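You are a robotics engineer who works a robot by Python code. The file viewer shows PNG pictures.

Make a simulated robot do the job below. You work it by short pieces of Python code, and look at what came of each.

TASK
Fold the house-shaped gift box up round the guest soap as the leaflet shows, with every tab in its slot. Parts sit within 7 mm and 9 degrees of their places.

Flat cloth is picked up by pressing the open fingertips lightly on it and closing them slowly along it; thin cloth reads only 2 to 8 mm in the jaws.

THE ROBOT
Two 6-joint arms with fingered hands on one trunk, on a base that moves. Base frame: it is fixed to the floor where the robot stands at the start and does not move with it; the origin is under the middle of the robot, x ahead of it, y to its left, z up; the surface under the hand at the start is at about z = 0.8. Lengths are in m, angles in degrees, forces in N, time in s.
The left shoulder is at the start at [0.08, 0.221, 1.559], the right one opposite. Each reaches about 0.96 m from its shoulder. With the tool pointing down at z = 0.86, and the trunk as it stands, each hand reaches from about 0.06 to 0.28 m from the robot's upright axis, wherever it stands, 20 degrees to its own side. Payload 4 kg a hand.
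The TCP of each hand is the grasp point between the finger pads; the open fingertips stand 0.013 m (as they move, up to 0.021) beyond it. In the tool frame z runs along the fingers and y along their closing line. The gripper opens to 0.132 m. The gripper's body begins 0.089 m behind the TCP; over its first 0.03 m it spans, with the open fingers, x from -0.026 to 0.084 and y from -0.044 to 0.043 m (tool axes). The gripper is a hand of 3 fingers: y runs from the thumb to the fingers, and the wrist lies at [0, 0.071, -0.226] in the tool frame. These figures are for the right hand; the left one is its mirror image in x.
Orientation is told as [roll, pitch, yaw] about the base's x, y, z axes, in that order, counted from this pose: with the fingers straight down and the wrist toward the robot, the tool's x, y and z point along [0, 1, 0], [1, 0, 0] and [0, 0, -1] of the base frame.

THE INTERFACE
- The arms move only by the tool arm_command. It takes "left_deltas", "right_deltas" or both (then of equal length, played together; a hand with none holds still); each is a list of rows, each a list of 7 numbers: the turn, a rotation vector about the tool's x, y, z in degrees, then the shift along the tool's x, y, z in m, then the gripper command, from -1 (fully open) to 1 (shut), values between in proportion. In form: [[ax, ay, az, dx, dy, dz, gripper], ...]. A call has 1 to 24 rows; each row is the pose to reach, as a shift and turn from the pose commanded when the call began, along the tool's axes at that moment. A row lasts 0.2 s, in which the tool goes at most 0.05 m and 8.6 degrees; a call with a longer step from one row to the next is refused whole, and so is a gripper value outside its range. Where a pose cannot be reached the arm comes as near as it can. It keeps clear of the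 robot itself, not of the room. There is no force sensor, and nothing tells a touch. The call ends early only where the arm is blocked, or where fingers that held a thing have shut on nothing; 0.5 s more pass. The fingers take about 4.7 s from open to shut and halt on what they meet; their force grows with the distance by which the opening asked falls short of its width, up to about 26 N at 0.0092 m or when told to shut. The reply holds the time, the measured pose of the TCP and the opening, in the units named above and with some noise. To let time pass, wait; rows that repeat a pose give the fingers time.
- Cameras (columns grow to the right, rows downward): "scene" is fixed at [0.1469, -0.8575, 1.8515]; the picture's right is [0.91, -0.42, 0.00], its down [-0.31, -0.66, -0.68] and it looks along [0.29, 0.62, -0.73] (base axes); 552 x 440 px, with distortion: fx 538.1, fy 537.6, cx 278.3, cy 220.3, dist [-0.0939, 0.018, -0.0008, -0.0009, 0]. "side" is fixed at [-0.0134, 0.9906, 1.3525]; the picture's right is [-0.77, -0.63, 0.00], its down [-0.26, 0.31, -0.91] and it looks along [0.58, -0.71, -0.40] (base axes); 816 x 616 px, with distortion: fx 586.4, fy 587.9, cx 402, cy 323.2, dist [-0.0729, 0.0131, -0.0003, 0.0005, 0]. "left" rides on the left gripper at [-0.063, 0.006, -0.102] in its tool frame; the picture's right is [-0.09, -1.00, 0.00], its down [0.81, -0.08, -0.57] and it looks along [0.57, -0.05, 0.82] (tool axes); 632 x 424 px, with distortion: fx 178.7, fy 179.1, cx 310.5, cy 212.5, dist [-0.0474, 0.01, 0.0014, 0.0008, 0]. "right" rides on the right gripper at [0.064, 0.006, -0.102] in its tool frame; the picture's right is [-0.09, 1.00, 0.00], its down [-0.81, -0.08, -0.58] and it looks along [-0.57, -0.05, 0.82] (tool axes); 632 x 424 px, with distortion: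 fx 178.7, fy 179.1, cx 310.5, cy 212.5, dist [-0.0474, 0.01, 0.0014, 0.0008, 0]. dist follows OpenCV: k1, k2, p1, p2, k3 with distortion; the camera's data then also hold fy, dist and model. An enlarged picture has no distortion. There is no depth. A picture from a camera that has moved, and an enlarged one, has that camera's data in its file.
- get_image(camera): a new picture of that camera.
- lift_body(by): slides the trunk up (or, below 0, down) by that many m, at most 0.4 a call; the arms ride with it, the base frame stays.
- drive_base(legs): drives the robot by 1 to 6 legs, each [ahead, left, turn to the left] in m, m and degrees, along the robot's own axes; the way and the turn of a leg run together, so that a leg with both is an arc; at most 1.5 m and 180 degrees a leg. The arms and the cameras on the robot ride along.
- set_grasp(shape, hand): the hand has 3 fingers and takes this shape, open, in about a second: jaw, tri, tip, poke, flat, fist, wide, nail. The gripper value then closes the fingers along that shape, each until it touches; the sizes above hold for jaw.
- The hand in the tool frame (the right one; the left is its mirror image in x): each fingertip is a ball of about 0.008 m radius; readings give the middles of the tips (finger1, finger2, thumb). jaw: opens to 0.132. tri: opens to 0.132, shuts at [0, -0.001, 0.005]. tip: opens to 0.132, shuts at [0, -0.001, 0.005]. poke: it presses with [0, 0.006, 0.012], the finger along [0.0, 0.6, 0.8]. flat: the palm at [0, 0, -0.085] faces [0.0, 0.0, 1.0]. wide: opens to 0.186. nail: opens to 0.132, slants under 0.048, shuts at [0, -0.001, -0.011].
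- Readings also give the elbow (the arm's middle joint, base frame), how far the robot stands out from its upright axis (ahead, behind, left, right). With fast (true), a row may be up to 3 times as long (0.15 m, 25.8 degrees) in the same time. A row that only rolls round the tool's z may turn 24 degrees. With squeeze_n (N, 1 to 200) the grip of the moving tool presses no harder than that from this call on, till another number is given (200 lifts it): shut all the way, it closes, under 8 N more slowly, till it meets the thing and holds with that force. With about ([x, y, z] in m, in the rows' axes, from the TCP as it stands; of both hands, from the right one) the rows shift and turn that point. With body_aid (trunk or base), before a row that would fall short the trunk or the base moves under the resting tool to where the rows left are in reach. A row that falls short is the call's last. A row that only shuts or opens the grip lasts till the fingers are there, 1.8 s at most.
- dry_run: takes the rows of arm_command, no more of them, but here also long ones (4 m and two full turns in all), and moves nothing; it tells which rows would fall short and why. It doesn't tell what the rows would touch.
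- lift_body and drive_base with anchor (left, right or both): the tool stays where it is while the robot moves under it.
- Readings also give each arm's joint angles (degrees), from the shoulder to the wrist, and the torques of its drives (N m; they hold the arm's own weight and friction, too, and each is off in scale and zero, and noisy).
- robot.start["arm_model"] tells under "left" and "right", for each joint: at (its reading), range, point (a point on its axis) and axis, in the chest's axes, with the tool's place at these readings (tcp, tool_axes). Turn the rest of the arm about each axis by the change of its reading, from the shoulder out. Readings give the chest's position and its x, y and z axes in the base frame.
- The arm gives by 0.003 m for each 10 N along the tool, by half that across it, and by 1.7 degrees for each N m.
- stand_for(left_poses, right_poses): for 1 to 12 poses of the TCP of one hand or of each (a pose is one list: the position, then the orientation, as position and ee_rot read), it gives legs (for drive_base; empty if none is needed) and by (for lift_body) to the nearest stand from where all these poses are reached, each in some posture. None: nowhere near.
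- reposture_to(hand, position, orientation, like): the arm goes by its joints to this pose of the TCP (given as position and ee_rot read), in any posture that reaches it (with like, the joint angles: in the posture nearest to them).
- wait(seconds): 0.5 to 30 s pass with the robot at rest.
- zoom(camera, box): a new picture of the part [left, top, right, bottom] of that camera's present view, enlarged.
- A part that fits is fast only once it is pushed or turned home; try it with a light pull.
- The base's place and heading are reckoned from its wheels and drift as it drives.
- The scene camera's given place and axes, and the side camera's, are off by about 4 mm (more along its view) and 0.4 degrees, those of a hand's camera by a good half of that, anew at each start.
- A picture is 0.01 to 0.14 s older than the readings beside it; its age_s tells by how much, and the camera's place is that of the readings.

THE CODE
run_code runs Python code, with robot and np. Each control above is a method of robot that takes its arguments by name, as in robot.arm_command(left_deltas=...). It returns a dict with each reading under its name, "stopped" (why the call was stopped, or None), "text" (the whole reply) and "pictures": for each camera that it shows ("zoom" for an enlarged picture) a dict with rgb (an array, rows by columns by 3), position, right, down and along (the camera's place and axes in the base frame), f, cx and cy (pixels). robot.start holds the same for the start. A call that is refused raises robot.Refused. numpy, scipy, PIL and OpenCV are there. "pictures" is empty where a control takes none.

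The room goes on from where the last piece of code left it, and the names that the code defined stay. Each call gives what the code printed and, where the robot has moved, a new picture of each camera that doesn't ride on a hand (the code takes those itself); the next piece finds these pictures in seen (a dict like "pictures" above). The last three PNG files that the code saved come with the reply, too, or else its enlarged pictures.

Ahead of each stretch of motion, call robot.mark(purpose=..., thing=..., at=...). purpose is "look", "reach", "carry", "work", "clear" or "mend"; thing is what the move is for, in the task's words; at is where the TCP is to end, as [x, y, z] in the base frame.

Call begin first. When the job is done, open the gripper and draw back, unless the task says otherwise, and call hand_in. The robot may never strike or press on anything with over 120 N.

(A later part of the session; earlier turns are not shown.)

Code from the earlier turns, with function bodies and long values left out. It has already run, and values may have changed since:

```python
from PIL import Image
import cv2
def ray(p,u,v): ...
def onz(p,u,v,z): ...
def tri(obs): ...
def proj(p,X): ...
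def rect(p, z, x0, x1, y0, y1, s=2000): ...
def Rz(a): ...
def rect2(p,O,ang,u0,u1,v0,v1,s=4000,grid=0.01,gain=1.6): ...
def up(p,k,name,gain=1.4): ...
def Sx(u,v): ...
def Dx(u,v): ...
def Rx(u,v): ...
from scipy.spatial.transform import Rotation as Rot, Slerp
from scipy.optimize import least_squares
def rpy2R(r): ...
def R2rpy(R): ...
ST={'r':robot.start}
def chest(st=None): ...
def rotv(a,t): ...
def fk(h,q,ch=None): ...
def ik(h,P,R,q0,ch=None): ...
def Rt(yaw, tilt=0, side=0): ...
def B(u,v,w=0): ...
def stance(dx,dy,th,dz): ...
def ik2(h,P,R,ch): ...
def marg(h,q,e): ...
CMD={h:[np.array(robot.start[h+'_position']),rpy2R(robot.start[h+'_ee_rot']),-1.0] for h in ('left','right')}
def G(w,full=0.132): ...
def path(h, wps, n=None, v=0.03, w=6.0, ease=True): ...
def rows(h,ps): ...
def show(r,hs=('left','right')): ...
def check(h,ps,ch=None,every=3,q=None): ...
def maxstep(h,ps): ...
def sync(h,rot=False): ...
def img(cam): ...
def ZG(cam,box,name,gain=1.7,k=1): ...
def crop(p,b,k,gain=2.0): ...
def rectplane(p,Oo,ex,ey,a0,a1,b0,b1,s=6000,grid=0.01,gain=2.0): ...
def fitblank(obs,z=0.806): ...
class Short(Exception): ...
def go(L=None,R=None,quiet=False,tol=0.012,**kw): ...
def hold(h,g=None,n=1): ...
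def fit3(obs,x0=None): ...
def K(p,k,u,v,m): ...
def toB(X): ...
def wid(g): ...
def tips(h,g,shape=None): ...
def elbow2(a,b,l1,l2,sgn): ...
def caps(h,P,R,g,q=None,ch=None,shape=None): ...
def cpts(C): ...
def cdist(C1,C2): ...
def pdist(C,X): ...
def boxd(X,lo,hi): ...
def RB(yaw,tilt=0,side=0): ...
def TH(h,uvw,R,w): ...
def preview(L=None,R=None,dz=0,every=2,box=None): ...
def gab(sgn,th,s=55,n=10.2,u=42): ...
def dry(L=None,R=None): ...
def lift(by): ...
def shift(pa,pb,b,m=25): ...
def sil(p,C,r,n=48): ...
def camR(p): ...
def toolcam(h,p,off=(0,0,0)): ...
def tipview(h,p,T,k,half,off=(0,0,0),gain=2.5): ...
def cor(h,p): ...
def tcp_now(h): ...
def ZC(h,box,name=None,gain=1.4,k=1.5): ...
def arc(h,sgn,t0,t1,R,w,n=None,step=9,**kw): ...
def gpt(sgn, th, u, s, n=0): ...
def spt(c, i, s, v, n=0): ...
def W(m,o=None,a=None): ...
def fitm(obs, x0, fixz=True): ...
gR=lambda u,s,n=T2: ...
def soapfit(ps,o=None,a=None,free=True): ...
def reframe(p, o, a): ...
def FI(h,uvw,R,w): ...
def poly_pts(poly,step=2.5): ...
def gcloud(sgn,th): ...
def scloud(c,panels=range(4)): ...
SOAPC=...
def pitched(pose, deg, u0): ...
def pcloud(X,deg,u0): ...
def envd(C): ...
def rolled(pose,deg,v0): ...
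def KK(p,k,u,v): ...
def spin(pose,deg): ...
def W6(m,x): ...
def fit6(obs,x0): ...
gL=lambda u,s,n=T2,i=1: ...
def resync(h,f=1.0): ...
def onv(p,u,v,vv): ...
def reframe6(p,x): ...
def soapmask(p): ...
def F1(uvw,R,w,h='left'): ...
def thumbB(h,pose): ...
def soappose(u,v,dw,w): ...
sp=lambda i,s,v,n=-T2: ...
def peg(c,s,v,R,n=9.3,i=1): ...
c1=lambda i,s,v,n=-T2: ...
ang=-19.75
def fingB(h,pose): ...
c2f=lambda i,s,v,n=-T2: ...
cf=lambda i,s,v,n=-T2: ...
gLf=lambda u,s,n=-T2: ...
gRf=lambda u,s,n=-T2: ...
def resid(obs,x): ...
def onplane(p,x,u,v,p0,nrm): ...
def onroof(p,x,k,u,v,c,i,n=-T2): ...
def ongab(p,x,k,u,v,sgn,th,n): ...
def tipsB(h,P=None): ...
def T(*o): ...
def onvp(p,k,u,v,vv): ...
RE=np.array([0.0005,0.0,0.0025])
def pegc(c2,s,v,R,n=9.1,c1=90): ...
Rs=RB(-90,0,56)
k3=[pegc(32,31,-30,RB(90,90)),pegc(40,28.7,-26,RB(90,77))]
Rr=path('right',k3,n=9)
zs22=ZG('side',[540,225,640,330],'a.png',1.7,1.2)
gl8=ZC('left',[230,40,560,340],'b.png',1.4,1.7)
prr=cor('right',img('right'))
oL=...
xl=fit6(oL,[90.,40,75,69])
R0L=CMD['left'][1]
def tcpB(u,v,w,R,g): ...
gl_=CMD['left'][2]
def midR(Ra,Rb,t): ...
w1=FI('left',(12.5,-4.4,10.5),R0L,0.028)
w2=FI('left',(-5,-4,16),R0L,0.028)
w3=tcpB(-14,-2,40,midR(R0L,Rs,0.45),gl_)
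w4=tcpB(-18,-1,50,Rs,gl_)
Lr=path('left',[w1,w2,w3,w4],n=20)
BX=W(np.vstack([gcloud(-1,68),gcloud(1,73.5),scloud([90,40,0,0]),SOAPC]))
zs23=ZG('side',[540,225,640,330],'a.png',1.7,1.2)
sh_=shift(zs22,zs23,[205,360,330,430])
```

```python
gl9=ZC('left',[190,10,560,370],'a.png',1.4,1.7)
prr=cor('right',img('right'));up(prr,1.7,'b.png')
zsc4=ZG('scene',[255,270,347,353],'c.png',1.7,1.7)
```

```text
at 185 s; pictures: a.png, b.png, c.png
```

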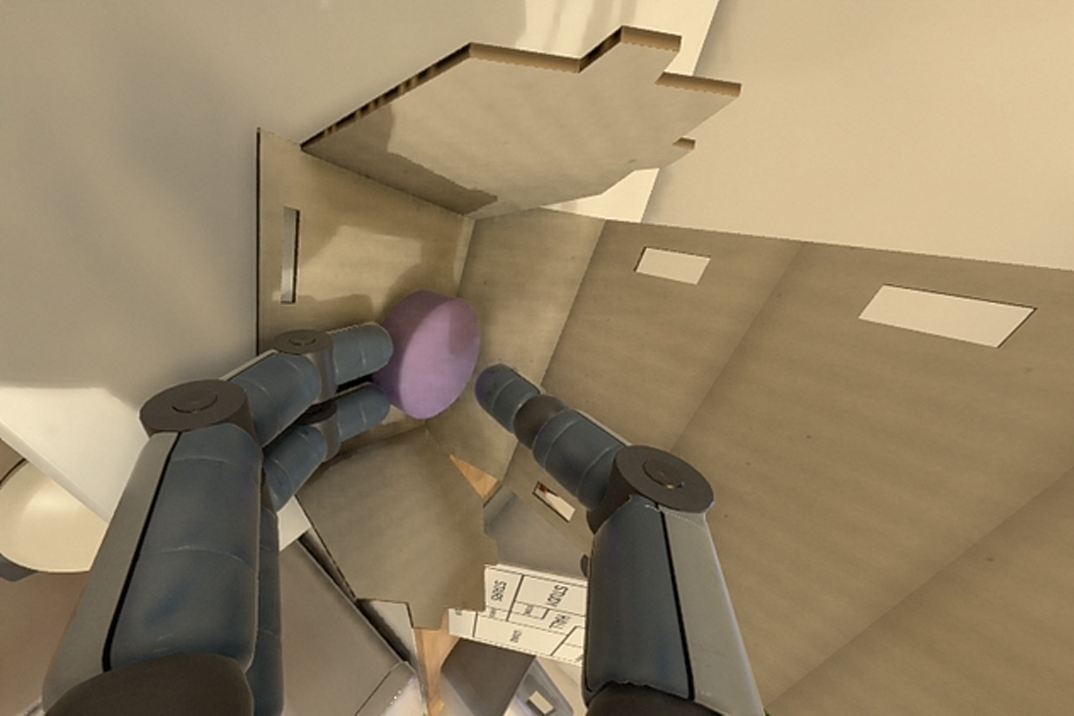

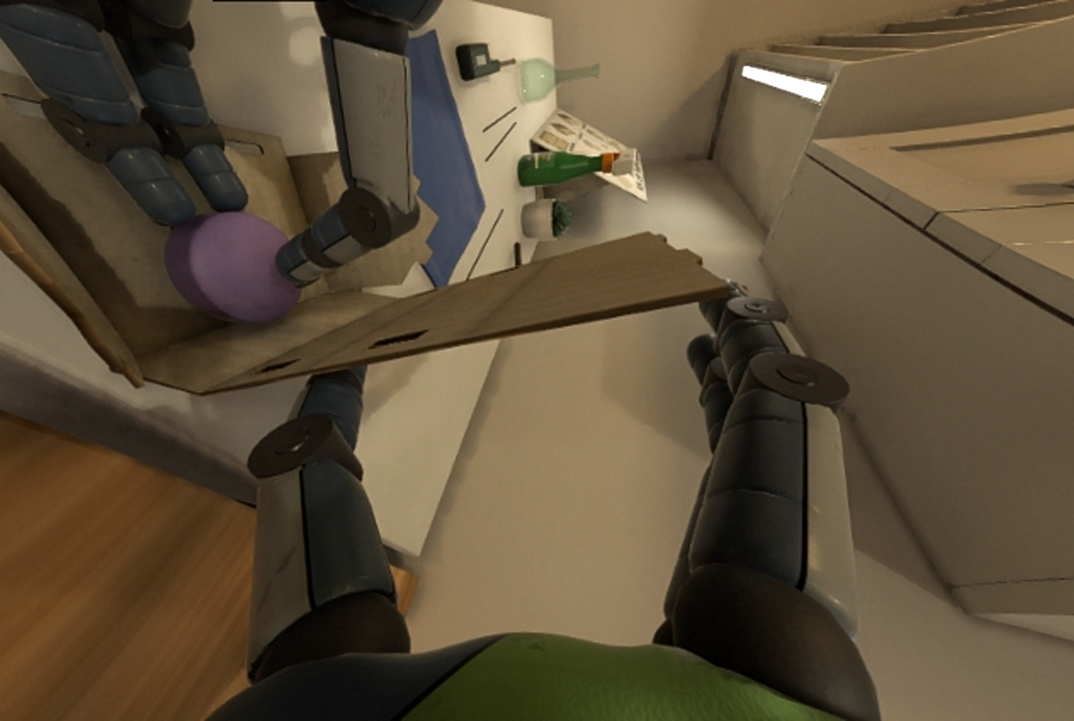

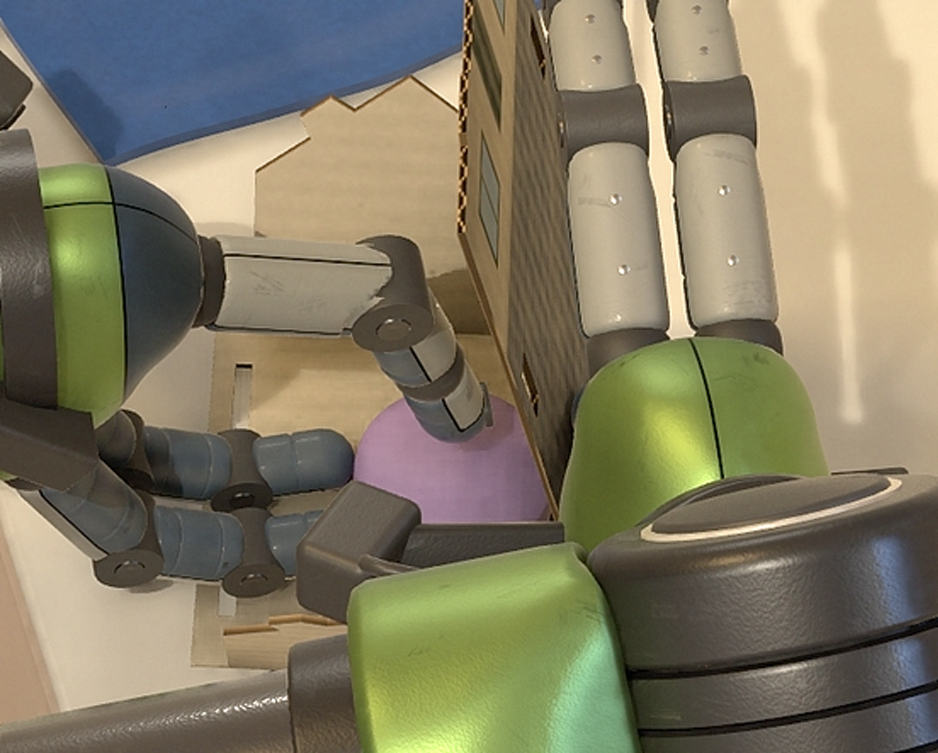

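```python
oL=[K(gl9,1.7,260,128,(0,50,0)),K(gl9,1.7,299,210,(10,37,0)),K(gl9,1.7,295,303,(10,13,0)),K(gl9,1.7,302,149,(9.2,49.3,0)),K(gl9,1.7,425,426,(85.8,-49.3,0)),K(gl9,1.7,474,219,(85.8,49.3,0)),
 K(gl9,1.7,607,220,cf(1,0,57.6)),K(gl9,1.7,712,256,cf(1,35.5,51.5)),K(gl9,1.7,634,272,cf(1,16.2,44)),K(gl9,1.7,882,285,cf(2,16.2,51.5)),K(gl9,1.7,858,318,cf(2,16.2,44)),K(gl9,1.7,1038,307,cf(2,35.5,51.5)),K(gl9,1.7,1000,348,cf(2,35.5,44)),K(gl9,1.7,554,501,cf(1,26,-47.7)),K(gl9,1.7,501,482,cf(1,0,-57.6)),
 K(gl9,1.7,471,55,gLf(9.2,48.5)),K(gl9,1.7,740,97,gLf(47.5,80.5)),K(gl9,1.7,358,599,gRf(9.2,48.5)),K(gl9,1.7,485,611,gRf(47.5,80.5))]
xl=fit6(oL,[90.,15,75,69]);resid(oL,xl)
# robust soap fit: only edge pixels of the soap that border on card
def soapedge(p):
    m=cv2.morphologyEx(soapmask(p),cv2.MORPH_OPEN,np.ones((3,3)));c=max(cv2.findContours(m,cv2.RETR_EXTERNAL,cv2.CHAIN_APPROX_NONE)[0],key=cv2.contourArea)[:,0,:]
    return c.astype(float)
def soappts(x,r=24.5,hh=19.4):
    t=np.linspace(0,2*np.pi,90)
    return np.vstack([np.c_[x[0]+rr*np.cos(t),x[1]+rr*np.sin(t),0*t+z] for rr,z in ((r-2,0),(r,2),(r,hh-2),(r-2,hh))])
def soapfit2(ps,x0=(50,0),draw=None):
    cs=[soapedge(p) for p in ps]
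    def f(x):
        e=[]
        for p,c in zip(ps,cs):
            hl=cv2.convexHull(proj(p,W(soappts(x))).astype(np.float32))
            e+=[cv2.pointPolygonTest(hl,(float(a),float(b)),True)-0.5 for a,b in c[::2]]
        return np.array(e)
    s=least_squares(f,np.array(x0,float)+.01,loss='cauchy',f_scale=0.8,diff_step=None,x_scale=1,jac=lambda x:np.c_[(f(x+[.2,0])-f(x-[.2,0]))/.4,(f(x+[0,.2])-f(x-[0,.2]))/.4])
    if draw:
        im=np.clip(cv2.resize(ps[0]['rgb'],None,fx=2,fy=2)*1.6,0,255).astype(np.uint8);hl=cv2.convexHull((proj(ps[0],W(soappts(s.x)))*2+.5).astype(np.float32));cv2.polylines(im,[hl.round().astype(np.int32)],True,(255,0,0),1);Image.fromarray(im).save(draw)
    return s.x.round(1),np.median(np.abs(s.fun)).round(2)
print(soapfit2([reframe6(gl9,xl)],(60,-3),'a.png'))
def toBox(X,x): return (np.array(X)-x[:3])@Rot.from_euler('xyz',x[3:6],degrees=True).as_matrix()
print(toBox(tipsB('left'),xl).round(1),toBox(tipsB('right'),xl).round(1))
```

```text
dO [-19.8   9.7   0.6] roll,pitch,yaw [-0.3  0.4 -8.8] par [81.2 21.5 73.4 68.9] res 1.3
[0.3 0.9] [ 0.6 -0.7] [0.1 0.5] [-1.2  0.2] [-1.3 -0.2] [0.1 0.2] [-0.1 -0.3] [1.2 0.6] [ 0.1 -0.7] [ 0.2 -0.9] [-0.9 -0.3] [0.3 0.6] [-0.2 -0.3] [-0.2  0.4] [0.7 0.1] [ 0.5 -0.1] [-0.1  0. ] [-1.1 -0.4] [0.3 0.1] 
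(array([64.5, -5.1]), np.float64(1.06))
[[ 29.1   4.4   6.6]
 [ 34.9 -18.7   6. ]
 [ 62.1  -0.8  44.7]] [[ 82.4   9.9 219.6]
 [106.1  14.2 219.2]
 [101.3 -21.4  75. ]]
at 185 s; pictures: a.png
```

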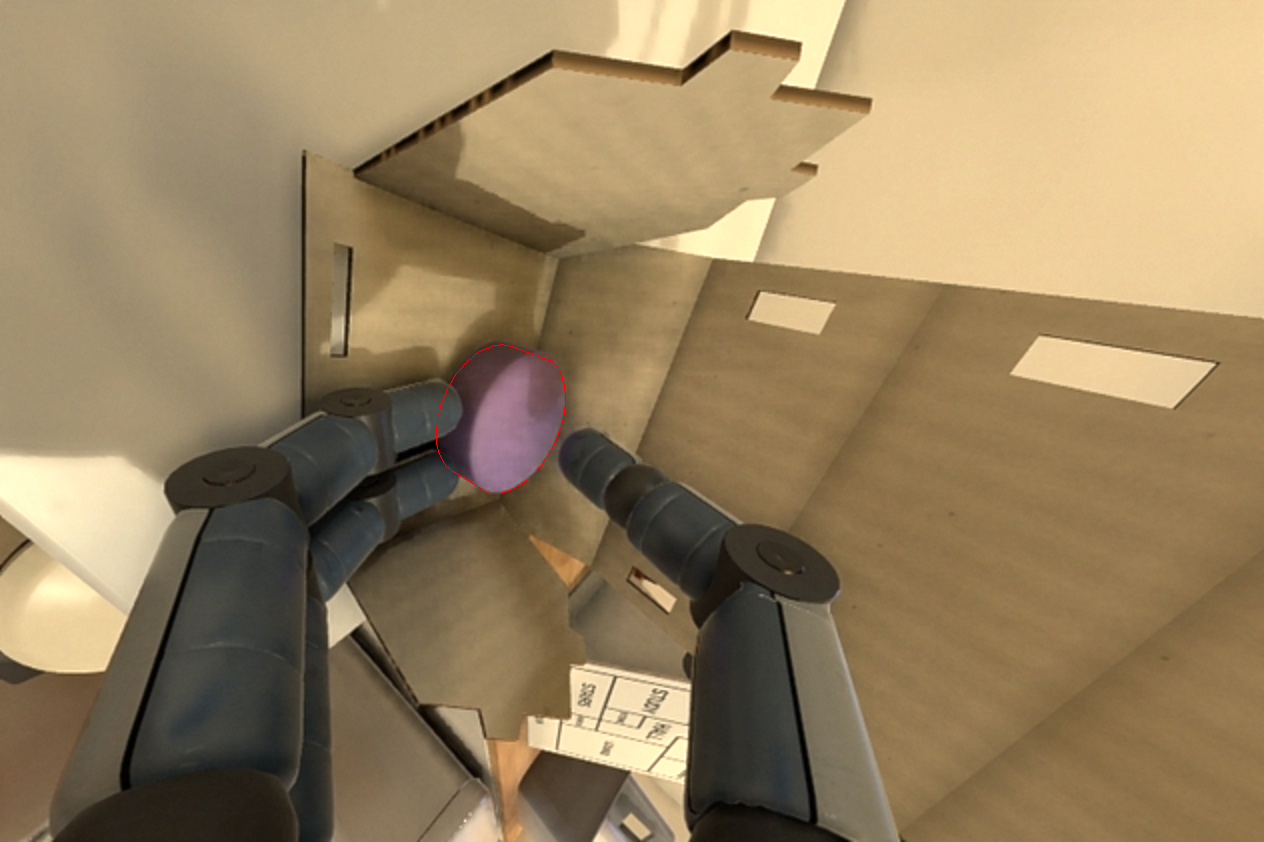

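```python
O=B(xl[0],xl[1],0).copy();ang=ang+xl[5];print(O,ang)
print(tipsB('left'),tipsB('right')[2],thumbB('right',CMD['right']))
def pegx(c,i,s,v,R,n=9.1):
    p=peg(c,s,v,R,n,i);return (p[0]-RE,p[1],p[2])
kb=[((66,17),1,32,-26,RB(92,100)),((50,12),1,45,-29,RB(82,106)),((33,8),2,18,-30,RB(70,100))]
kk=[pegx(*k) for k in kb]
for k in kk: print(thumbB('right',k),k[0])
Rr=path('right',kk,n=16)
Lp=(CMD['left'][0]+Rz(ang)@np.array([-0.001,0,-0.004]),CMD['left'][1],CMD['left'][2])
box=W(np.vstack([gcloud(-1,69),gcloud(1,73.5)]))
preview([Lp]*16,Rr,every=2,box=box)
# strip angle that goes with each thumb place, and the clearance of the fingers
from scipy.optimize import brentq
def stripfor(tb):
    def f(c1):
        c=[c1,np.interp(c1,[33,81],[8,21.5]),0,0];p0=spt(c,1,0,0);a=np.radians(c[0]+c[1]);return (tb[0]-p0[0])*np.sin(a)-(tb[2]-p0[2])*np.cos(a)-9.1
    c1=brentq(f,10,100);return [c1,np.interp(c1,[33,81],[8,21.5]),0,0]
for p_ in Rr:
    q=(p_[0]+RE,p_[1],p_[2]);c=stripfor(thumbB('right',q));S=W(scloud(c));C=caps('right',*q)
    print(np.round(c[:2]),pdist([x for x in C if not x[0].startswith('thumb')],S),pdist([x for x in C if x[0].startswith('thumb')],S))
```

```text
[ 0.4074 -0.2564  0.8028] -28.537334026488836
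[[ 29.1   4.4   7. ]
 [ 34.9 -18.7   6.5]
 [ 62.4  -0.5  44.9]] [101.8 -21.   75. ] [ 99.2 -20.9  74.4]
[119.7 -26.2  72.9] [ 0.4926 -0.3517  0.9484]
[147.7 -29.2  70.4] [ 0.5087 -0.3722  0.9437]
[186.9 -30.2  62.7] [ 0.5445 -0.3834  0.9382]
0 L[  83. -100.  -45.  -73.] e0 R[104.  38. -98. -83.] e0 LR(32, thumb, thumb) L((-0.5), fing, counter) R((66.8), thumb, counter) sign96 boxL((17.6), fingm) boxR((40.7), thumb)
2 L[  83. -100.  -45.  -73.] e0 R[102.  42. -96. -86.] e0 LR(36, thumb, thumb) L((-0.5), fing, counter) R((65.9), thumb, counter) sign88 boxL((17.6), fingm) boxR((39.2), thumb)
4 L[  83. -100.  -45.  -73.] e0 R[ 97.  49. -94. -90.] e0 LR(41, thumb, thumb) L((-0.5), fing, counter) R((65.1), thumb, counter) sign76 boxL((17.6), fingm) boxR((38.5), thumb)
6 L[  83. -100.  -45.  -73.] e0 R[ 92.  57. -92. -94.] e0 LR(48, thumb, thumb) L((-0.5), fing, counter) R((65.1), thumb, counter) sign64 boxL((17.6), fingm) boxR((39.6), thumbp)
8 L[  83. -100.  -45.  -73.] e0 R[ 88.  62. -88. -96.] e0 LR(60, thumb, thumb) L((-0.5), fing, counter) R((64.8), thumb, counter) sign57 boxL((17.6), fingm) boxR((44.5), thumb)
10 L[  83. -100.  -45.  -73.] e0 R[ 86.  67. -82. -96.] e0 LR(78, thumb, thumb) L((-0.5), fing, counter) R((56.7), body, ledge) sign49 boxL((17.6), fingm) boxR((53.6), thumbp)
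12 L[  83. -100.  -45.  -73.] e0 R[ 89.  63. -75. -90.] e0 LR(97, thumb, thumb) L((-0.5), fing, counter) R((58.2), thumb, counter) sign46 boxL((17.6), fingm) boxR((61.7), cam)
14 L[  83. -100.  -45.  -73.] e0 R[ 91.  60. -70. -86.] e0 LR(97, body, cam) L((-0.5), fing, counter) R((55.7), thumb, counter) sign45 boxL((17.6), fingm) boxR((57.2), cam)
15 L[  83. -100.  -45.  -73.] e0 R[ 91.  60. -70. -85.] e0 LR(97, body, cam) L((-0.5), fing, counter) R((55.4), thumb, counter) sign44 boxL((17.6), fingm) boxR((56.7), cam)
[79. 21.] (np.float64(16.3), 'fingp') (np.float64(0.2), 'thumb')
[79. 21.] (np.float64(13.8), 'fingp') (np.float64(0.2), 'thumb')
[77. 20.] (np.float64(9.4), 'fingp') (np.float64(0.1), 'thumb')
[75. 20.] (np.float64(5.1), 'fingm') (np.float64(0.2), 'thumb')
[73. 19.] (np.float64(2.6), 'fingm') (np.float64(0.2), 'thumb')
[71. 19.] (np.float64(5.1), 'fingm') (np.float64(0.3), 'thumb')
[68. 18.] (np.float64(11.4), 'fingm') (np.float64(0.2), 'thumb')
[65. 17.] (np.float64(14.8), 'fingm') (np.float64(0.1), 'thumb')
[60. 16.] (np.float64(21.1), 'fing') (np.float64(-1.8), 'thumb')
[55. 14.] (np.float64(35.7), 'fing') (np.float64(-3.5), 'thumb')
[49. 13.] (np.float64(50.5), 'fing') (np.float64(-4.6), 'thumb')
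[44. 11.] (np.float64(64.0), 'fing') (np.float64(-6.1), 'thumb')
[39. 10.] (np.float64(71.1), 'body') (np.float64(-7.4), 'thumb')
[36.  9.] (np.float64(70.5), 'body') (np.float64(-7.2), 'thumb')
[34.  8.] (np.float64(69.5), 'body') (np.float64(-6.9), 'thumb')
[33.  8.] (np.float64(69.2), 'body') (np.float64(-7.1), 'thumb')
at 185 s; pictures: none, as the robot has not moved
```

```python
cp,cR=chest();ch=(cp,cR)
for yaw in (70,76,82,88):
  for tl in (70,80,90):
    k=peg((35,8),16,-26,RB(yaw,tl),9.1,2);q,e=ik('right',k[0],k[1],ST['r']['right_joint angles'],ch);C=caps('right',*k,q,ch);S=W(scloud([35,8,0,0]))
    print(yaw,tl,q[3:].round(0),round(e,1),envd(C)[1],pdist([x for x in C if x[0].startswith('thumb')],S[np.abs(toB(S)[:,1])>55]))
```

```text
70 70 [105.  25. -86. -54.] 0.0 ('sign', np.float64(76.3), 'body') (np.float64(6.1), 'thumb')
70 80 [103.  35. -78. -62.] 0.0 ('sign', np.float64(67.6), 'body') (np.float64(2.5), 'thumb')
70 90 [ 99.  47. -72. -72.] 0.0 ('sign', np.float64(58.9), 'body') (np.float64(-1.4), 'thumb')
76 70 [103.  27. -89. -61.] 0.0 ('sign', np.float64(67.4), 'body') (np.float64(4.5), 'thumb')
76 80 [100.  37. -82. -68.] 0.0 ('sign', np.float64(56.9), 'body') (np.float64(0.4), 'thumb')
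76 90 [ 95.  48. -78. -78.] 0.0 ('sign', np.float64(47.2), 'body') (np.float64(-3.7), 'thumb')
82 70 [100.  28. -91. -67.] 0.0 ('sign', np.float64(59.2), 'body') (np.float64(2.8), 'thumb')
82 80 [ 97.  38. -86. -74.] 0.0 ('sign', np.float64(46.8), 'neck') (np.float64(-1.6), 'thumb')
82 90 [ 91.  49. -83. -82.] 0.0 ('sign', np.float64(35.3), 'neck') (np.float64(-5.7), 'thumb')
88 70 [ 97.  29. -94. -73.] 0.0 ('sign', np.float64(49.4), 'neck') (np.float64(1.3), 'thumb')
88 80 [ 93.  39. -90. -79.] 0.0 ('sign', np.float64(34.9), 'neck') (np.float64(-3.5), 'thumb')
88 90 [ 87.  50. -87. -87.] 0.0 ('sign', np.float64(21.6), 'neck') (np.float64(-8.0), 'thumb')
at 185 s; pictures: none, as the robot has not moved
```

```python
for yaw in (70,76,82,88):
  for tl in (104,110,116):
    k=peg((35,8),16,-28,RB(yaw,tl),9.1,2);q,e=ik('right',k[0],k[1],ST['r']['right_joint angles'],ch);C=caps('right',*k,q,ch);S=W(scloud([35,8,0,0]))
    print(yaw,tl,q[3:].round(0),round(e,1),envd(C),pdist([x for x in C if x[0].startswith('thumb')],S))
```

```text
70 104 [ 89.  65. -69. -89.] 0.0 ((np.float64(58.1), 'body', 'ledge'), ('sign', np.float64(46.9), 'body')) (np.float64(-8.0), 'thumb')
70 110 [ 83.  73. -68. -97.] 0.0 ((np.float64(44.2), 'body', 'ledge'), ('sign', np.float64(42.5), 'body')) (np.float64(-7.2), 'thumb')
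70 116 [  76.   81.  -69. -105.] 0.0 ((np.float64(30.1), 'body', 'ledge'), ('sign', np.float64(36.7), 'neck')) (np.float64(-5.0), 'thumb')
76 104 [ 85.  65. -75. -92.] 0.0 ((np.float64(58.1), 'body', 'ledge'), ('sign', np.float64(34.0), 'body')) (np.float64(-6.3), 'thumb')
76 110 [ 79.  72. -75. -99.] 0.0 ((np.float64(44.2), 'body', 'ledge'), ('sign', np.float64(27.4), 'neck')) (np.float64(-4.9), 'thumb')
76 116 [  72.   80.  -76. -106.] 0.0 ((np.float64(30.1), 'body', 'ledge'), ('sign', np.float64(20.9), 'neck')) (np.float64(-3.0), 'thumb')
82 104 [ 80.  65. -81. -96.] 0.0 ((np.float64(58.1), 'body', 'ledge'), ('sign', np.float64(19.1), 'neck')) (np.float64(-5.0), 'thumb')
82 110 [  74.   71.  -81. -102.] 0.0 ((np.float64(44.2), 'body', 'ledge'), ('sign', np.float64(12.5), 'neck')) (np.float64(-2.8), 'thumb')
82 116 [  66.   78.  -82. -108.] 0.0 ((np.float64(30.1), 'body', 'ledge'), ('sign', np.float64(5.5), 'neck')) (np.float64(-0.9), 'thumb')
88 104 [ 75.  64. -86. -99.] 0.0 ((np.float64(58.1), 'body', 'ledge'), ('sign', np.float64(4.0), 'neck')) (np.float64(-2.9), 'thumb')
88 110 [  68.   70.  -86. -105.] 0.0 ((np.float64(44.2), 'body', 'ledge'), ('sign', np.float64(-3.3), 'neck')) (np.float64(-1.1), 'thumb')
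88 116 [  60.   76.  -87. -111.] 0.0 ((np.float64(30.1), 'body', 'ledge'), ('sign', np.float64(-10.3), 'neck')) (np.float64(0.3), 'thumb')
at 185 s; pictures: none, as the robot has not moved
```

```python
kb=[((78,21),1,28,-24,RB(95,97),9.1),((64,16),1,34,-28,RB(90,108),9.3),((49,12),1,46,-31,RB(82,110),11.5),((33,8),2,15,-32,RB(72,110),14.7)]
kk=[pegx(*k) for k in kb]
Rr=path('right',kk,n=16)
preview([Lp]*16,Rr,every=3,box=box)
for p_ in Rr:
    q=(p_[0]+RE,p_[1],p_[2]);c=stripfor(thumbB('right',q));S=W(scloud(c));C=caps('right',*q)
    print(np.round(c[:2]),pdist([x for x in C if not x[0].startswith('thumb')],S),pdist([x for x in C if x[0].startswith('thumb')],S))
print(maxstep('right',Rr));dry(R=Rr)
```

```text
0 L[  83. -100.  -45.  -73.] e0 R[104.  38. -98. -83.] e0 LR(32, thumb, thumb) L((-0.5), fing, counter) R((66.8), thumb, counter) sign96 boxL((17.6), fingm) boxR((40.2), thumb)
3 L[  83. -100.  -45.  -73.] e0 R[100.  46. -95. -88.] e0 LR(30, thumb, thumb) L((-0.5), fing, counter) R((65.9), thumb, counter) sign88 boxL((17.6), fingm) boxR((32.9), thumb)
6 L[  83. -100.  -45.  -73.] e0 R[ 92.  58. -93. -95.] e0 LR(36, thumb, thumb) L((-0.5), fing, counter) R((67.2), thumb, counter) sign72 boxL((17.6), fingm) boxR((30.1), thumbp)
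9 L[  83. -100.  -45.  -73.] e0 R[  82.   68.  -89. -101.] e0 LR(58, thumb, thumb) L((-0.5), fing, counter) R((54.1), body, ledge) sign50 boxL((17.6), fingm) boxR((41.0), thumb)
12 L[  83. -100.  -45.  -73.] e0 R[  80.   72.  -78. -100.] e0 LR(95, thumb, thumb) L((-0.5), fing, counter) R((41.2), body, ledge) sign36 boxL((17.6), fingm) boxR((62.5), cam)
15 L[  83. -100.  -45.  -73.] e0 R[  79.   73.  -71. -100.] e0 LR(103, wrist, elb) L((-0.5), fing, counter) R((33.4), body, ledge) sign28 boxL((17.6), fingm) boxR((53.1), cam)
[80. 21.] (np.float64(18.1), 'fingp') (np.float64(0.2), 'thumb')
[81. 22.] (np.float64(20.3), 'fingp') (np.float64(0.3), 'thumb')
[82. 22.] (np.float64(22.0), 'fingp') (np.float64(0.3), 'thumb')
[82. 22.] (np.float64(22.7), 'fingm') (np.float64(0.3), 'thumb')
[81. 22.] (np.float64(21.5), 'fingm') (np.float64(0.3), 'thumb')
[80. 21.] (np.float64(19.0), 'fingm') (np.float64(0.3), 'thumb')
[77. 20.] (np.float64(16.6), 'fingm') (np.float64(0.2), 'thumb')
[73. 19.] (np.float64(13.3), 'fing') (np.float64(0.3), 'thumb')
[68. 18.] (np.float64(17.9), 'fing') (np.float64(0.2), 'thumb')
[62. 16.] (np.float64(21.4), 'fing') (np.float64(-0.6), 'thumb')
[54. 14.] (np.float64(38.2), 'fing') (np.float64(-2.3), 'thumb')
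[47. 12.] (np.float64(58.8), 'fing') (np.float64(-3.3), 'thumb')
[40. 10.] (np.float64(71.3), 'body') (np.float64(-4.4), 'thumb')
[35.  8.] (np.float64(70.4), 'body') (np.float64(-4.9), 'thumb')
[31.  8.] (np.float64(69.4), 'body') (np.float64(-5.5), 'thumb')
[30.  8.] (np.float64(69.0), 'body') (np.float64(-5.3), 'thumb')
(np.float64(0.012897341446202791), np.float64(3.959182525664672))
at 185 s; pictures: scene, side
```

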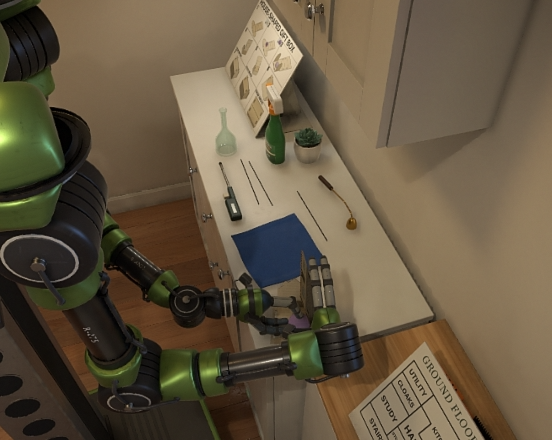

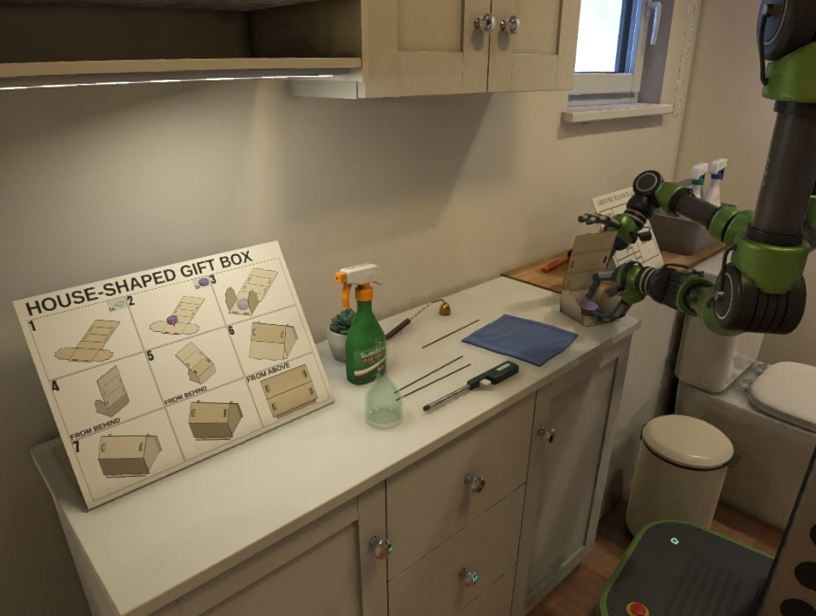

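```python
robot.mark(purpose='mend',thing='back wall of the gift box',at=kk[-1][0].tolist())
Lr=path('left',[Lp],n=2)
go(Lr+[Lp]*14,Rr)
print(tipsB('left'),tipsB('right')[2])
zs24=ZG('side',[490,205,666,338],'a.png',1.7,1)
gl10=ZC('left',[190,10,560,370],'b.png',1.4,1.7)
zsc5=ZG('scene',[255,262,393,372],'c.png',1.7,1.7)
```

```text
NOTE ["left joints allow a turn about the tool's z of: [40.0, -300.0]", "right joints allow a turn about the tool's z of: [70.0, -50.0]"]
left [0.444, -0.2829, 0.8315] [0.1, 47.9, 163.6] w 0.0282 err mm [1.3 0.3 2.5] deg 0.14 
   q [-60.7, -6.4, 0.0, 83.4, -100.4, -45.0, -73.4] tq [0.87, 3.48, -1.01, 4.14, -0.27, -0.2, 0.09] 
   tips [[-0.0122, 0.0221, 0.0048], [0.0115, 0.0224, 0.0048], [-0.0007, -0.0229, 0.0046]]
right [0.5365, -0.3954, 0.9303] [179.9, -69.8, -136.4] w 0.1307 err mm [ 0.3 -0.6  2.3] deg 0.21 
   q [31.5, -3.8, 0.0, 78.7, 73.8, -71.0, -99.8] tq [-0.36, 6.06, -1.22, 7.89, 0.9, -0.16, 0.14] 
   tips [[0.0122, 0.0741, 0.005], [-0.0118, 0.0736, 0.0057], [0.0, -0.0746, 0.0041]]
t 188.3 stopped None chest [0.0024, -0.1629, 1.421]
[[ 31.3   3.7   9.1]
 [ 36.  -19.5   8.9]
 [ 63.   -1.2  42.6]] [188.9 -32.3  58.9]
at 188 s; pictures: scene, side, a.png, b.png, c.png
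```

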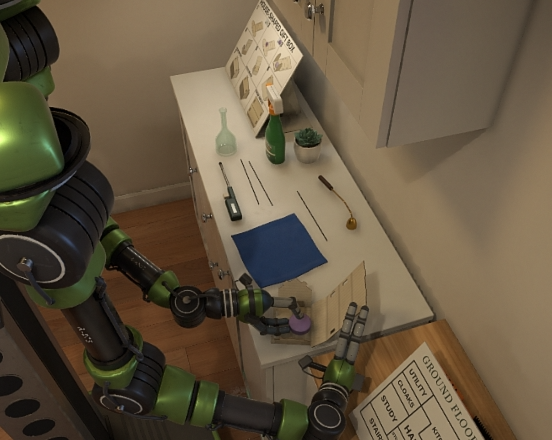

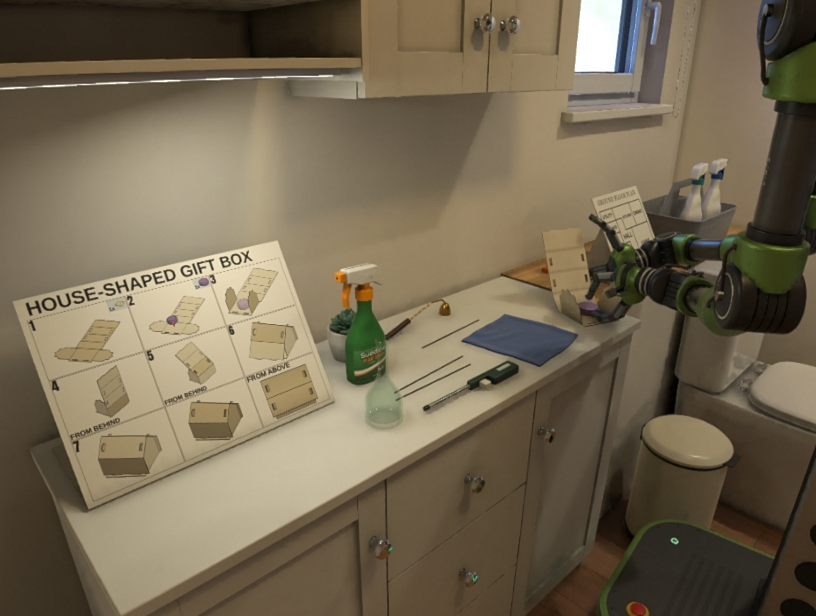

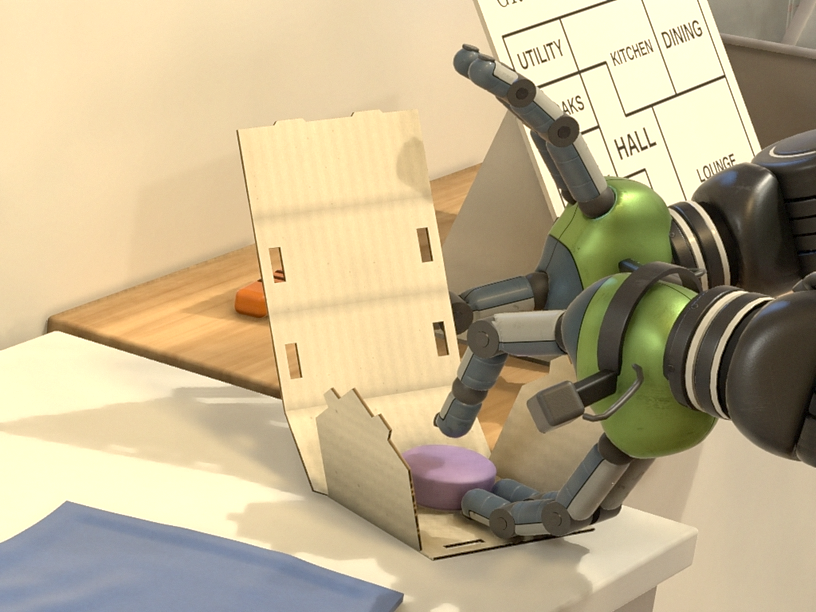

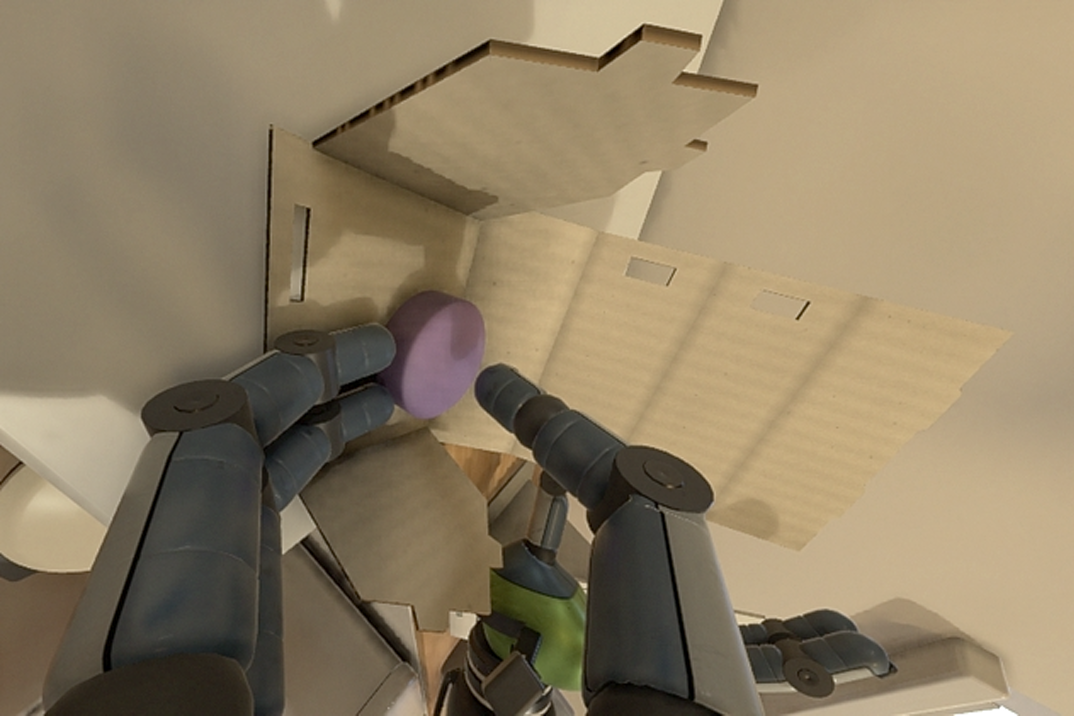

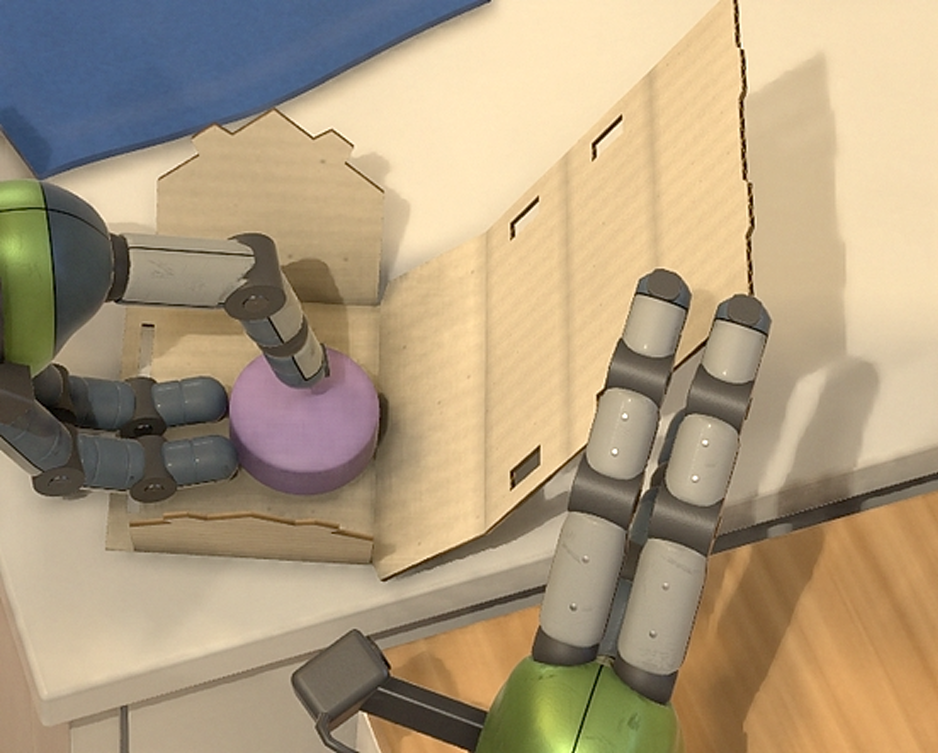

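```python
oL=[K(gl10,1.7,273,124,(0,50,0)),K(gl10,1.7,310,206,(10,37,0)),K(gl10,1.7,304,301,(10,13,0)),K(gl10,1.7,313,146,(9.2,49.3,0)),K(gl10,1.7,429,427,(85.8,-49.3,0)),K(gl10,1.7,478,219,(85.8,49.3,0)),
 K(gl10,1.7,597,231,cf(1,0,57.6)),K(gl10,1.7,676,267,cf(1,35.5,51.5)),K(gl10,1.7,625,275,cf(1,16.2,44)),K(gl10,1.7,810,301,cf(2,35.5,51.5)),K(gl10,1.7,752,307,cf(2,16.2,44)),K(gl10,1.7,1013,332,cf(3,48.7,57.6)),K(gl10,1.7,801,550,cf(3,48.7,-57.6)),
 K(gl10,1.7,490,52,gLf(9.2,48.5)),K(gl10,1.7,756,97,gLf(47.5,80.5)),K(gl10,1.7,362,601,gRf(9.2,48.5)),K(gl10,1.7,491,614,gRf(47.5,80.5))]
xl=fit6(oL,[40.,15,75,69]);resid(oL,xl)
print(soapfit2([reframe6(gl10,xl)],(60,-3)))
oS=[K(zsc5,1.7,106,549,(0,-50,0)),K(zsc5,1.7,153,324,(10,37,0)),K(zsc5,1.7,382,578,cf(0,0,-57.6)),K(zsc5,1.7,485,532,cf(1,0,-57.6)),K(zsc5,1.7,485,231,cf(1,0,57.6)),K(zsc5,1.7,524,218,cf(1,26,47.7)),K(zsc5,1.7,606,138,cf(2,26,47.7)),K(zsc5,1.7,525,467,cf(1,26,-47.7)),K(zsc5,1.7,378,305,(85.8,49.3,0)),K(zsc5,1.7,131,551,(9.2,-50.7,0)),K(zsc5,1.7,371,563,(85.8,-50.7,0)),K(zsc5,1.7,275,110,gLf(47.5,80.5)),K(zsc5,1.7,159,181,gLf(9.2,48.5)),K(zsc5,1.7,383,192,gLf(85.8,48.5)),K(zsc5,1.7,131,522,gRf(9.2,48.5))]
xs=fitm(oS,[40.,15,75,69]);print(soapfit2([reframe(zsc5,xs[:3]/1000,xs[3])],(60,-3),'a.png'))
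prr=cor('right',img('right'));up(prr,1.7,'b.png')
```

```text
dO [ 2.4  2.  -0.7] roll,pitch,yaw [-0.4  0.3 -0.7] par [46.9 16.7 73.7 68.8] res 1.7
[0.2 0.8] [ 0.3 -0.1] [-0.2  0.3] [-0.8  0.1] [-1.2  0.1] [1.7 0.8] [ 1.1 -0.4] [1.2 0.1] [-1.3 -0.6] [ 1.  -0.3] [-1.7 -0.4] [-0.  -0.6] [-0.5  0.6] [ 0.5 -0.7] [-0.5  0.5] [-0.3 -0.3] [0.2 0.4] 
(array([69.7, -8.3]), np.float64(3.6))
dO [3.9 5.2 0.3] ang -28.47 par [46.3 17.5 72.1 69. ] res 5.8
(array([61.8, -3.2]), np.float64(0.69))
at 188 s; pictures: a.png, b.png
```

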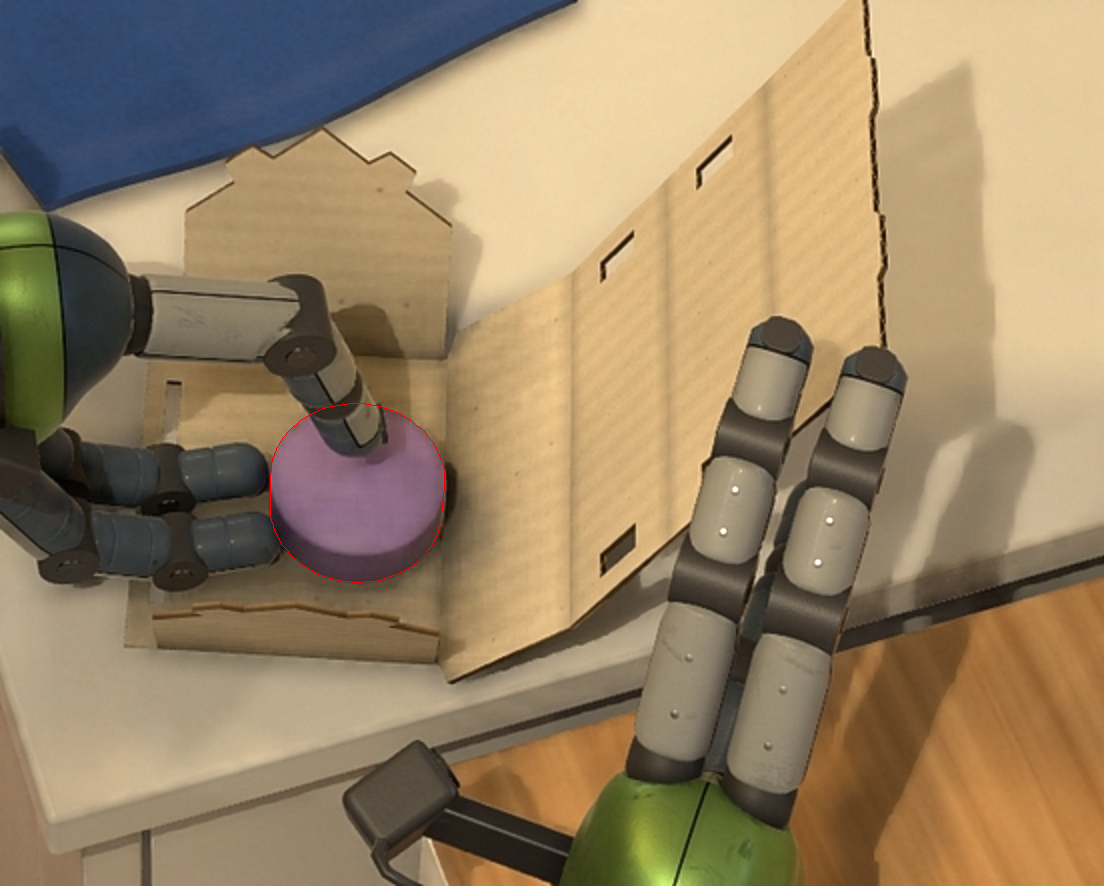

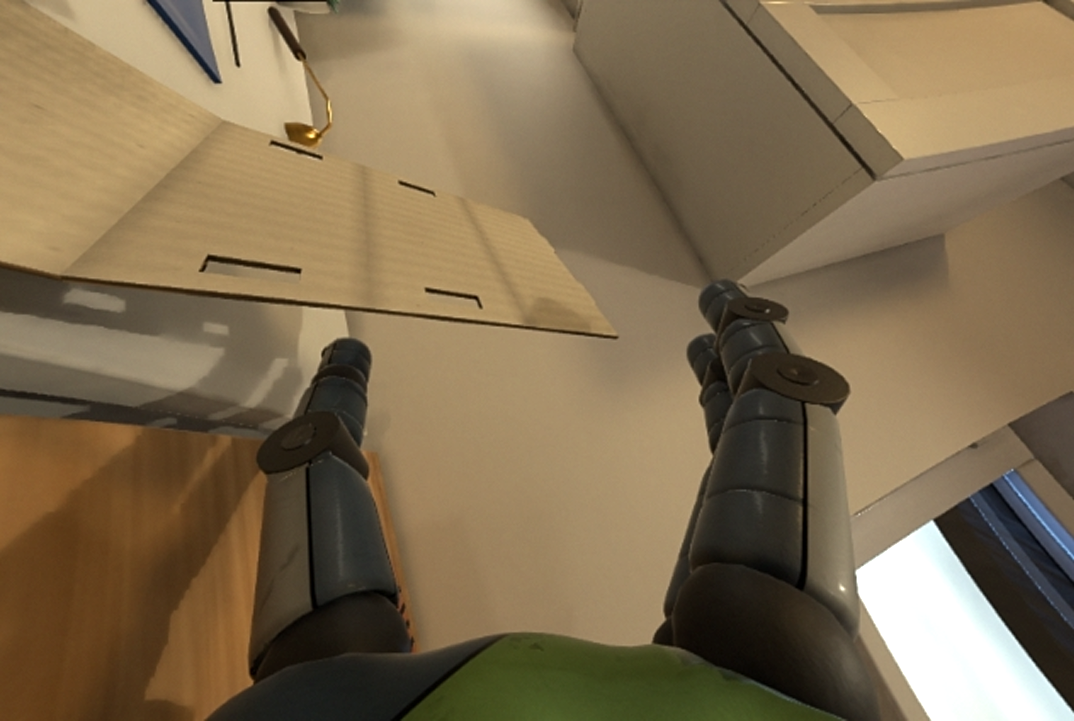

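```python
O=B(xl[0],xl[1],0).copy();ang=ang+xl[5];print(O,ang,tipsB('left'))
CS=[46.7,17,0,0]
GB=np.vstack([gcloud(-1,68.8),gcloud(1,73.5)]);BX=W(np.vstack([GB,scloud(CS)]))
def soapgrip(u,v,w,R,wd):   # tips' plane at height w round a soap centred at (u,v)
    return (B(u,v,w)-R@np.array([0,0.0009,0.0046]),R,G(wd))
Rk1=pegx((46.7,17),2,15,-30,RB(82,110),11.2)
q,e=ik('right',Rk1[0],Rk1[1],ST['r']['right_joint angles'],ch);CR=caps('right',Rk1[0]+RE,Rk1[1],Rk1[2],q,ch)
print(thumbB('right',Rk1),q.round(0),envd(CR),pdist([x for x in CR if x[0].startswith('thumb')],BX),pdist([x for x in CR if not x[0].startswith('thumb')],BX))
for yaw in (-90,-110,-130):
  for tl in (15,22,30):
    R_=Rz(ang)@Rot.from_euler('y',-tl,degrees=True).as_matrix()@Rz(-ang)@RB(yaw,0,0)
    k=soapgrip(61.5,-3.2,14,R_,0.058);q,e=ik('left',k[0],k[1],ST['r']['left_joint angles'],ch);C=caps('left',*k,q,ch)
    print(yaw,tl,q[3:].round(0),round(e,1),pdist(C,BX),cdist(C,CR),envd(C)[0])
print(np.abs(Rz(ang)@Rot.from_euler('y',-20,degrees=True).as_matrix()@Rz(-ang)@RB(-90,0,0)-RB(-90,0,20)).max())
for tl in (50,56,62,68,74,80):
    k=(B(45,0,22),RB(-90,0,tl),G(0.1));q,e=ik('left',k[0],k[1],ST['r']['left_joint angles'],ch);C=caps('left',*k,q,ch)
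    print(tl,q[3:].round(0),round(e,1),envd(C)[0],pdist(C,W(scloud([90,50,25,0]))),toB(C[11][2]).round(0))
```

```text
[ 0.4105 -0.2558  0.8028] -29.256410851703784 [[ 28.8   2.1   9.1]
 [ 33.9 -21.1   8.9]
 [ 60.6  -2.4  42.6]]
[160.3 -30.2  87.8] [ 33.  -3.   0.  83.  71. -82. -98.] ((np.float64(67.2), 'body', 'ledge'), ('sign', np.float64(41.2), 'body')) (np.float64(-1.5), 'thumb') (np.float64(58.1), 'fing')
-90 15 [ 75. -42. -94. -64.] 0.0 (np.float64(4.2), 'thumbp') (72, 'wrist', 'fingm') (np.float64(3.5), 'fing', 'counter')
-90 22 [ 79. -45. -90. -59.] 0.0 (np.float64(3.7), 'thumbp') (84, 'fingp', 'thumbp') (np.float64(2.1), 'fing', 'counter')
-90 30 [ 82. -48. -86. -52.] 0.0 (np.float64(2.5), 'fingp') (87, 'wrist', 'elb') (np.float64(0.7), 'fing', 'counter')
-110 15 [ 79. -46. -83. -79.] 0.0 (np.float64(4.8), 'fing') (90, 'wrist', 'cam') (np.float64(0.5), 'fing', 'counter')
-110 22 [ 82. -50. -79. -73.] 0.0 (np.float64(4.1), 'fingp') (94, 'wrist', 'elb') (np.float64(-2.2), 'fing', 'counter')
-110 30 [ 84. -55. -75. -64.] 0.0 (np.float64(2.6), 'fingp') (86, 'wrist', 'elb') (np.float64(-5.2), 'fing', 'counter')
-130 15 [ 83. -47. -70. -95.] 0.0 (np.float64(6.1), 'fing') (85, 'thumbp', 'thumb') (np.float64(-1.8), 'fing', 'counter')
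-130 22 [ 85. -52. -66. -87.] 0.0 (np.float64(5.5), 'fing') (91, 'thumbp', 'thumb') (np.float64(-5.5), 'fing', 'counter')
-130 30 [ 86. -60. -61. -77.] 0.0 (np.float64(4.7), 'fingp') (95, 'thumb', 'thumb') (np.float64(-8.5), 'fing', 'counter')
1.1102230246251565e-16
50 [ 85. -61. -76. -29.] 0.0 (np.float64(2.6), 'fing', 'counter') (np.float64(-29.7), 'body') [-86.  -6.  40.]
56 [ 83. -66. -74. -20.] 0.0 (np.float64(2.3), 'fing', 'counter') (np.float64(-17.2), 'body') [-87.  -6.  27.]
62 [ 80. -72. -72. -11.] 0.0 (np.float64(2.1), 'fing', 'counter') (np.float64(-4.2), 'body') [-87.  -6.  13.]
68 [ 76. -77. -71.  -2.] 0.0 (np.float64(2.0), 'fing', 'counter') (np.float64(8.6), 'body') [-85.  -6.  -1.]
74 [ 71. -83. -72.   8.] 0.0 (np.float64(2.1), 'fing', 'counter') (np.float64(21.0), 'body') [-82.  -6. -14.]
80 [ 66. -89. -73.  18.] 0.0 (np.float64(2.3), 'fing', 'counter') (np.float64(26.3), 'fing') [-77.  -6. -27.]
at 188 s; pictures: none, as the robot has not moved
```

```python
Rg=RB(-90,0,20);R0L=CMD['left'][1]
print(toB(CMD['left'][0]))
w1=(CMD['left'][0]+Rz(ang)@np.array([-0.001,0,0.010]),R0L,CMD['left'][2])
w2=tcpB(44,-4,52,midR(R0L,Rg,0.3),G(0.034))
w3=soapgrip(55,-3.2,40,Rg,0.058)
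w4=soapgrip(61.5,-3.2,14,Rg,0.058)
Lr=path('left',[w1,w2,w3],n=17)
Rk1=pegx((46.7,17),2,15,-30,RB(82,110),13.7)
Rr=path('right',[Rk1],n=10);Rr=Rr+[Rr[-1]]*7
preview(Lr,Rr,every=2,box=W(np.vstack([GB,scloud(CS),soappts((61.5,-3.2))])));print(maxstep('left',Lr));dry(Lr,Rr)
```

```text
[41.4995 -8.1545 26.1948]
0 L[ 84. -99. -45. -75.] e0 R[ 79.  73. -71. -99.] e0 LR(102, wrist, elb) L((5.0), fing, counter) R((34.3), body, ledge) sign29 boxL((2.6), fing) boxR((28.0), fing)
2 L[ 87. -92. -50. -78.] e0 R[ 80.  73. -74. -99.] e0 LR(89, wrist, elb) L((16.3), fing, counter) R((40.9), body, ledge) sign31 boxL((4.3), fing) boxR((23.9), thumb)
4 L[ 89. -82. -59. -80.] e0 R[ 81.  72. -77. -99.] e0 LR(71, wrist, elb) L((22.9), fing, counter) R((48.5), body, ledge) sign33 boxL((8.5), fing) boxR((16.6), thumb)
6 L[ 89. -74. -67. -79.] e0 R[ 82.  71. -80. -98.] e0 LR(60, wrist, elb) L((23.6), fing, counter) R((56.0), body, ledge) sign36 boxL((9.1), fing) boxR((9.2), thumb)
8 L[ 88. -67. -75. -77.] e0 R[ 83.  71. -82. -98.] e0 LR(58, wrist, elb) L((24.3), fing, counter) R((62.6), body, ledge) sign38 boxL((10.0), fing) boxR((2.5), thumb)
10 L[ 87. -60. -83. -74.] e0 R[ 83.  71. -82. -98.] e0 LR(65, wrist, elb) L((25.7), fing, counter) R((63.6), body, ledge) sign38 boxL((11.4), fing) boxR((1.5), thumb)
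12 L[ 86. -53. -89. -69.] e0 R[ 83.  71. -82. -98.] e0 LR(80, wrist, elb) L((27.3), fing, counter) R((63.6), body, ledge) sign38 boxL((13.3), fing) boxR((1.5), thumb)
14 L[ 85. -46. -94. -65.] e0 R[ 83.  71. -82. -98.] e0 LR(78, fingp, cam) L((28.3), fing, counter) R((63.6), body, ledge) sign38 boxL((14.8), fingm) boxR((1.5), thumb)
16 L[ 85. -44. -96. -64.] e0 R[ 83.  71. -82. -98.] e0 LR(78, fingp, cam) L((28.5), fing, counter) R((63.6), body, ledge) sign38 boxL((14.6), fingm) boxR((1.5), thumb)
(np.float64(0.006840255098102427), np.float64(6.27862282343578))
at 188 s; pictures: scene, side
```

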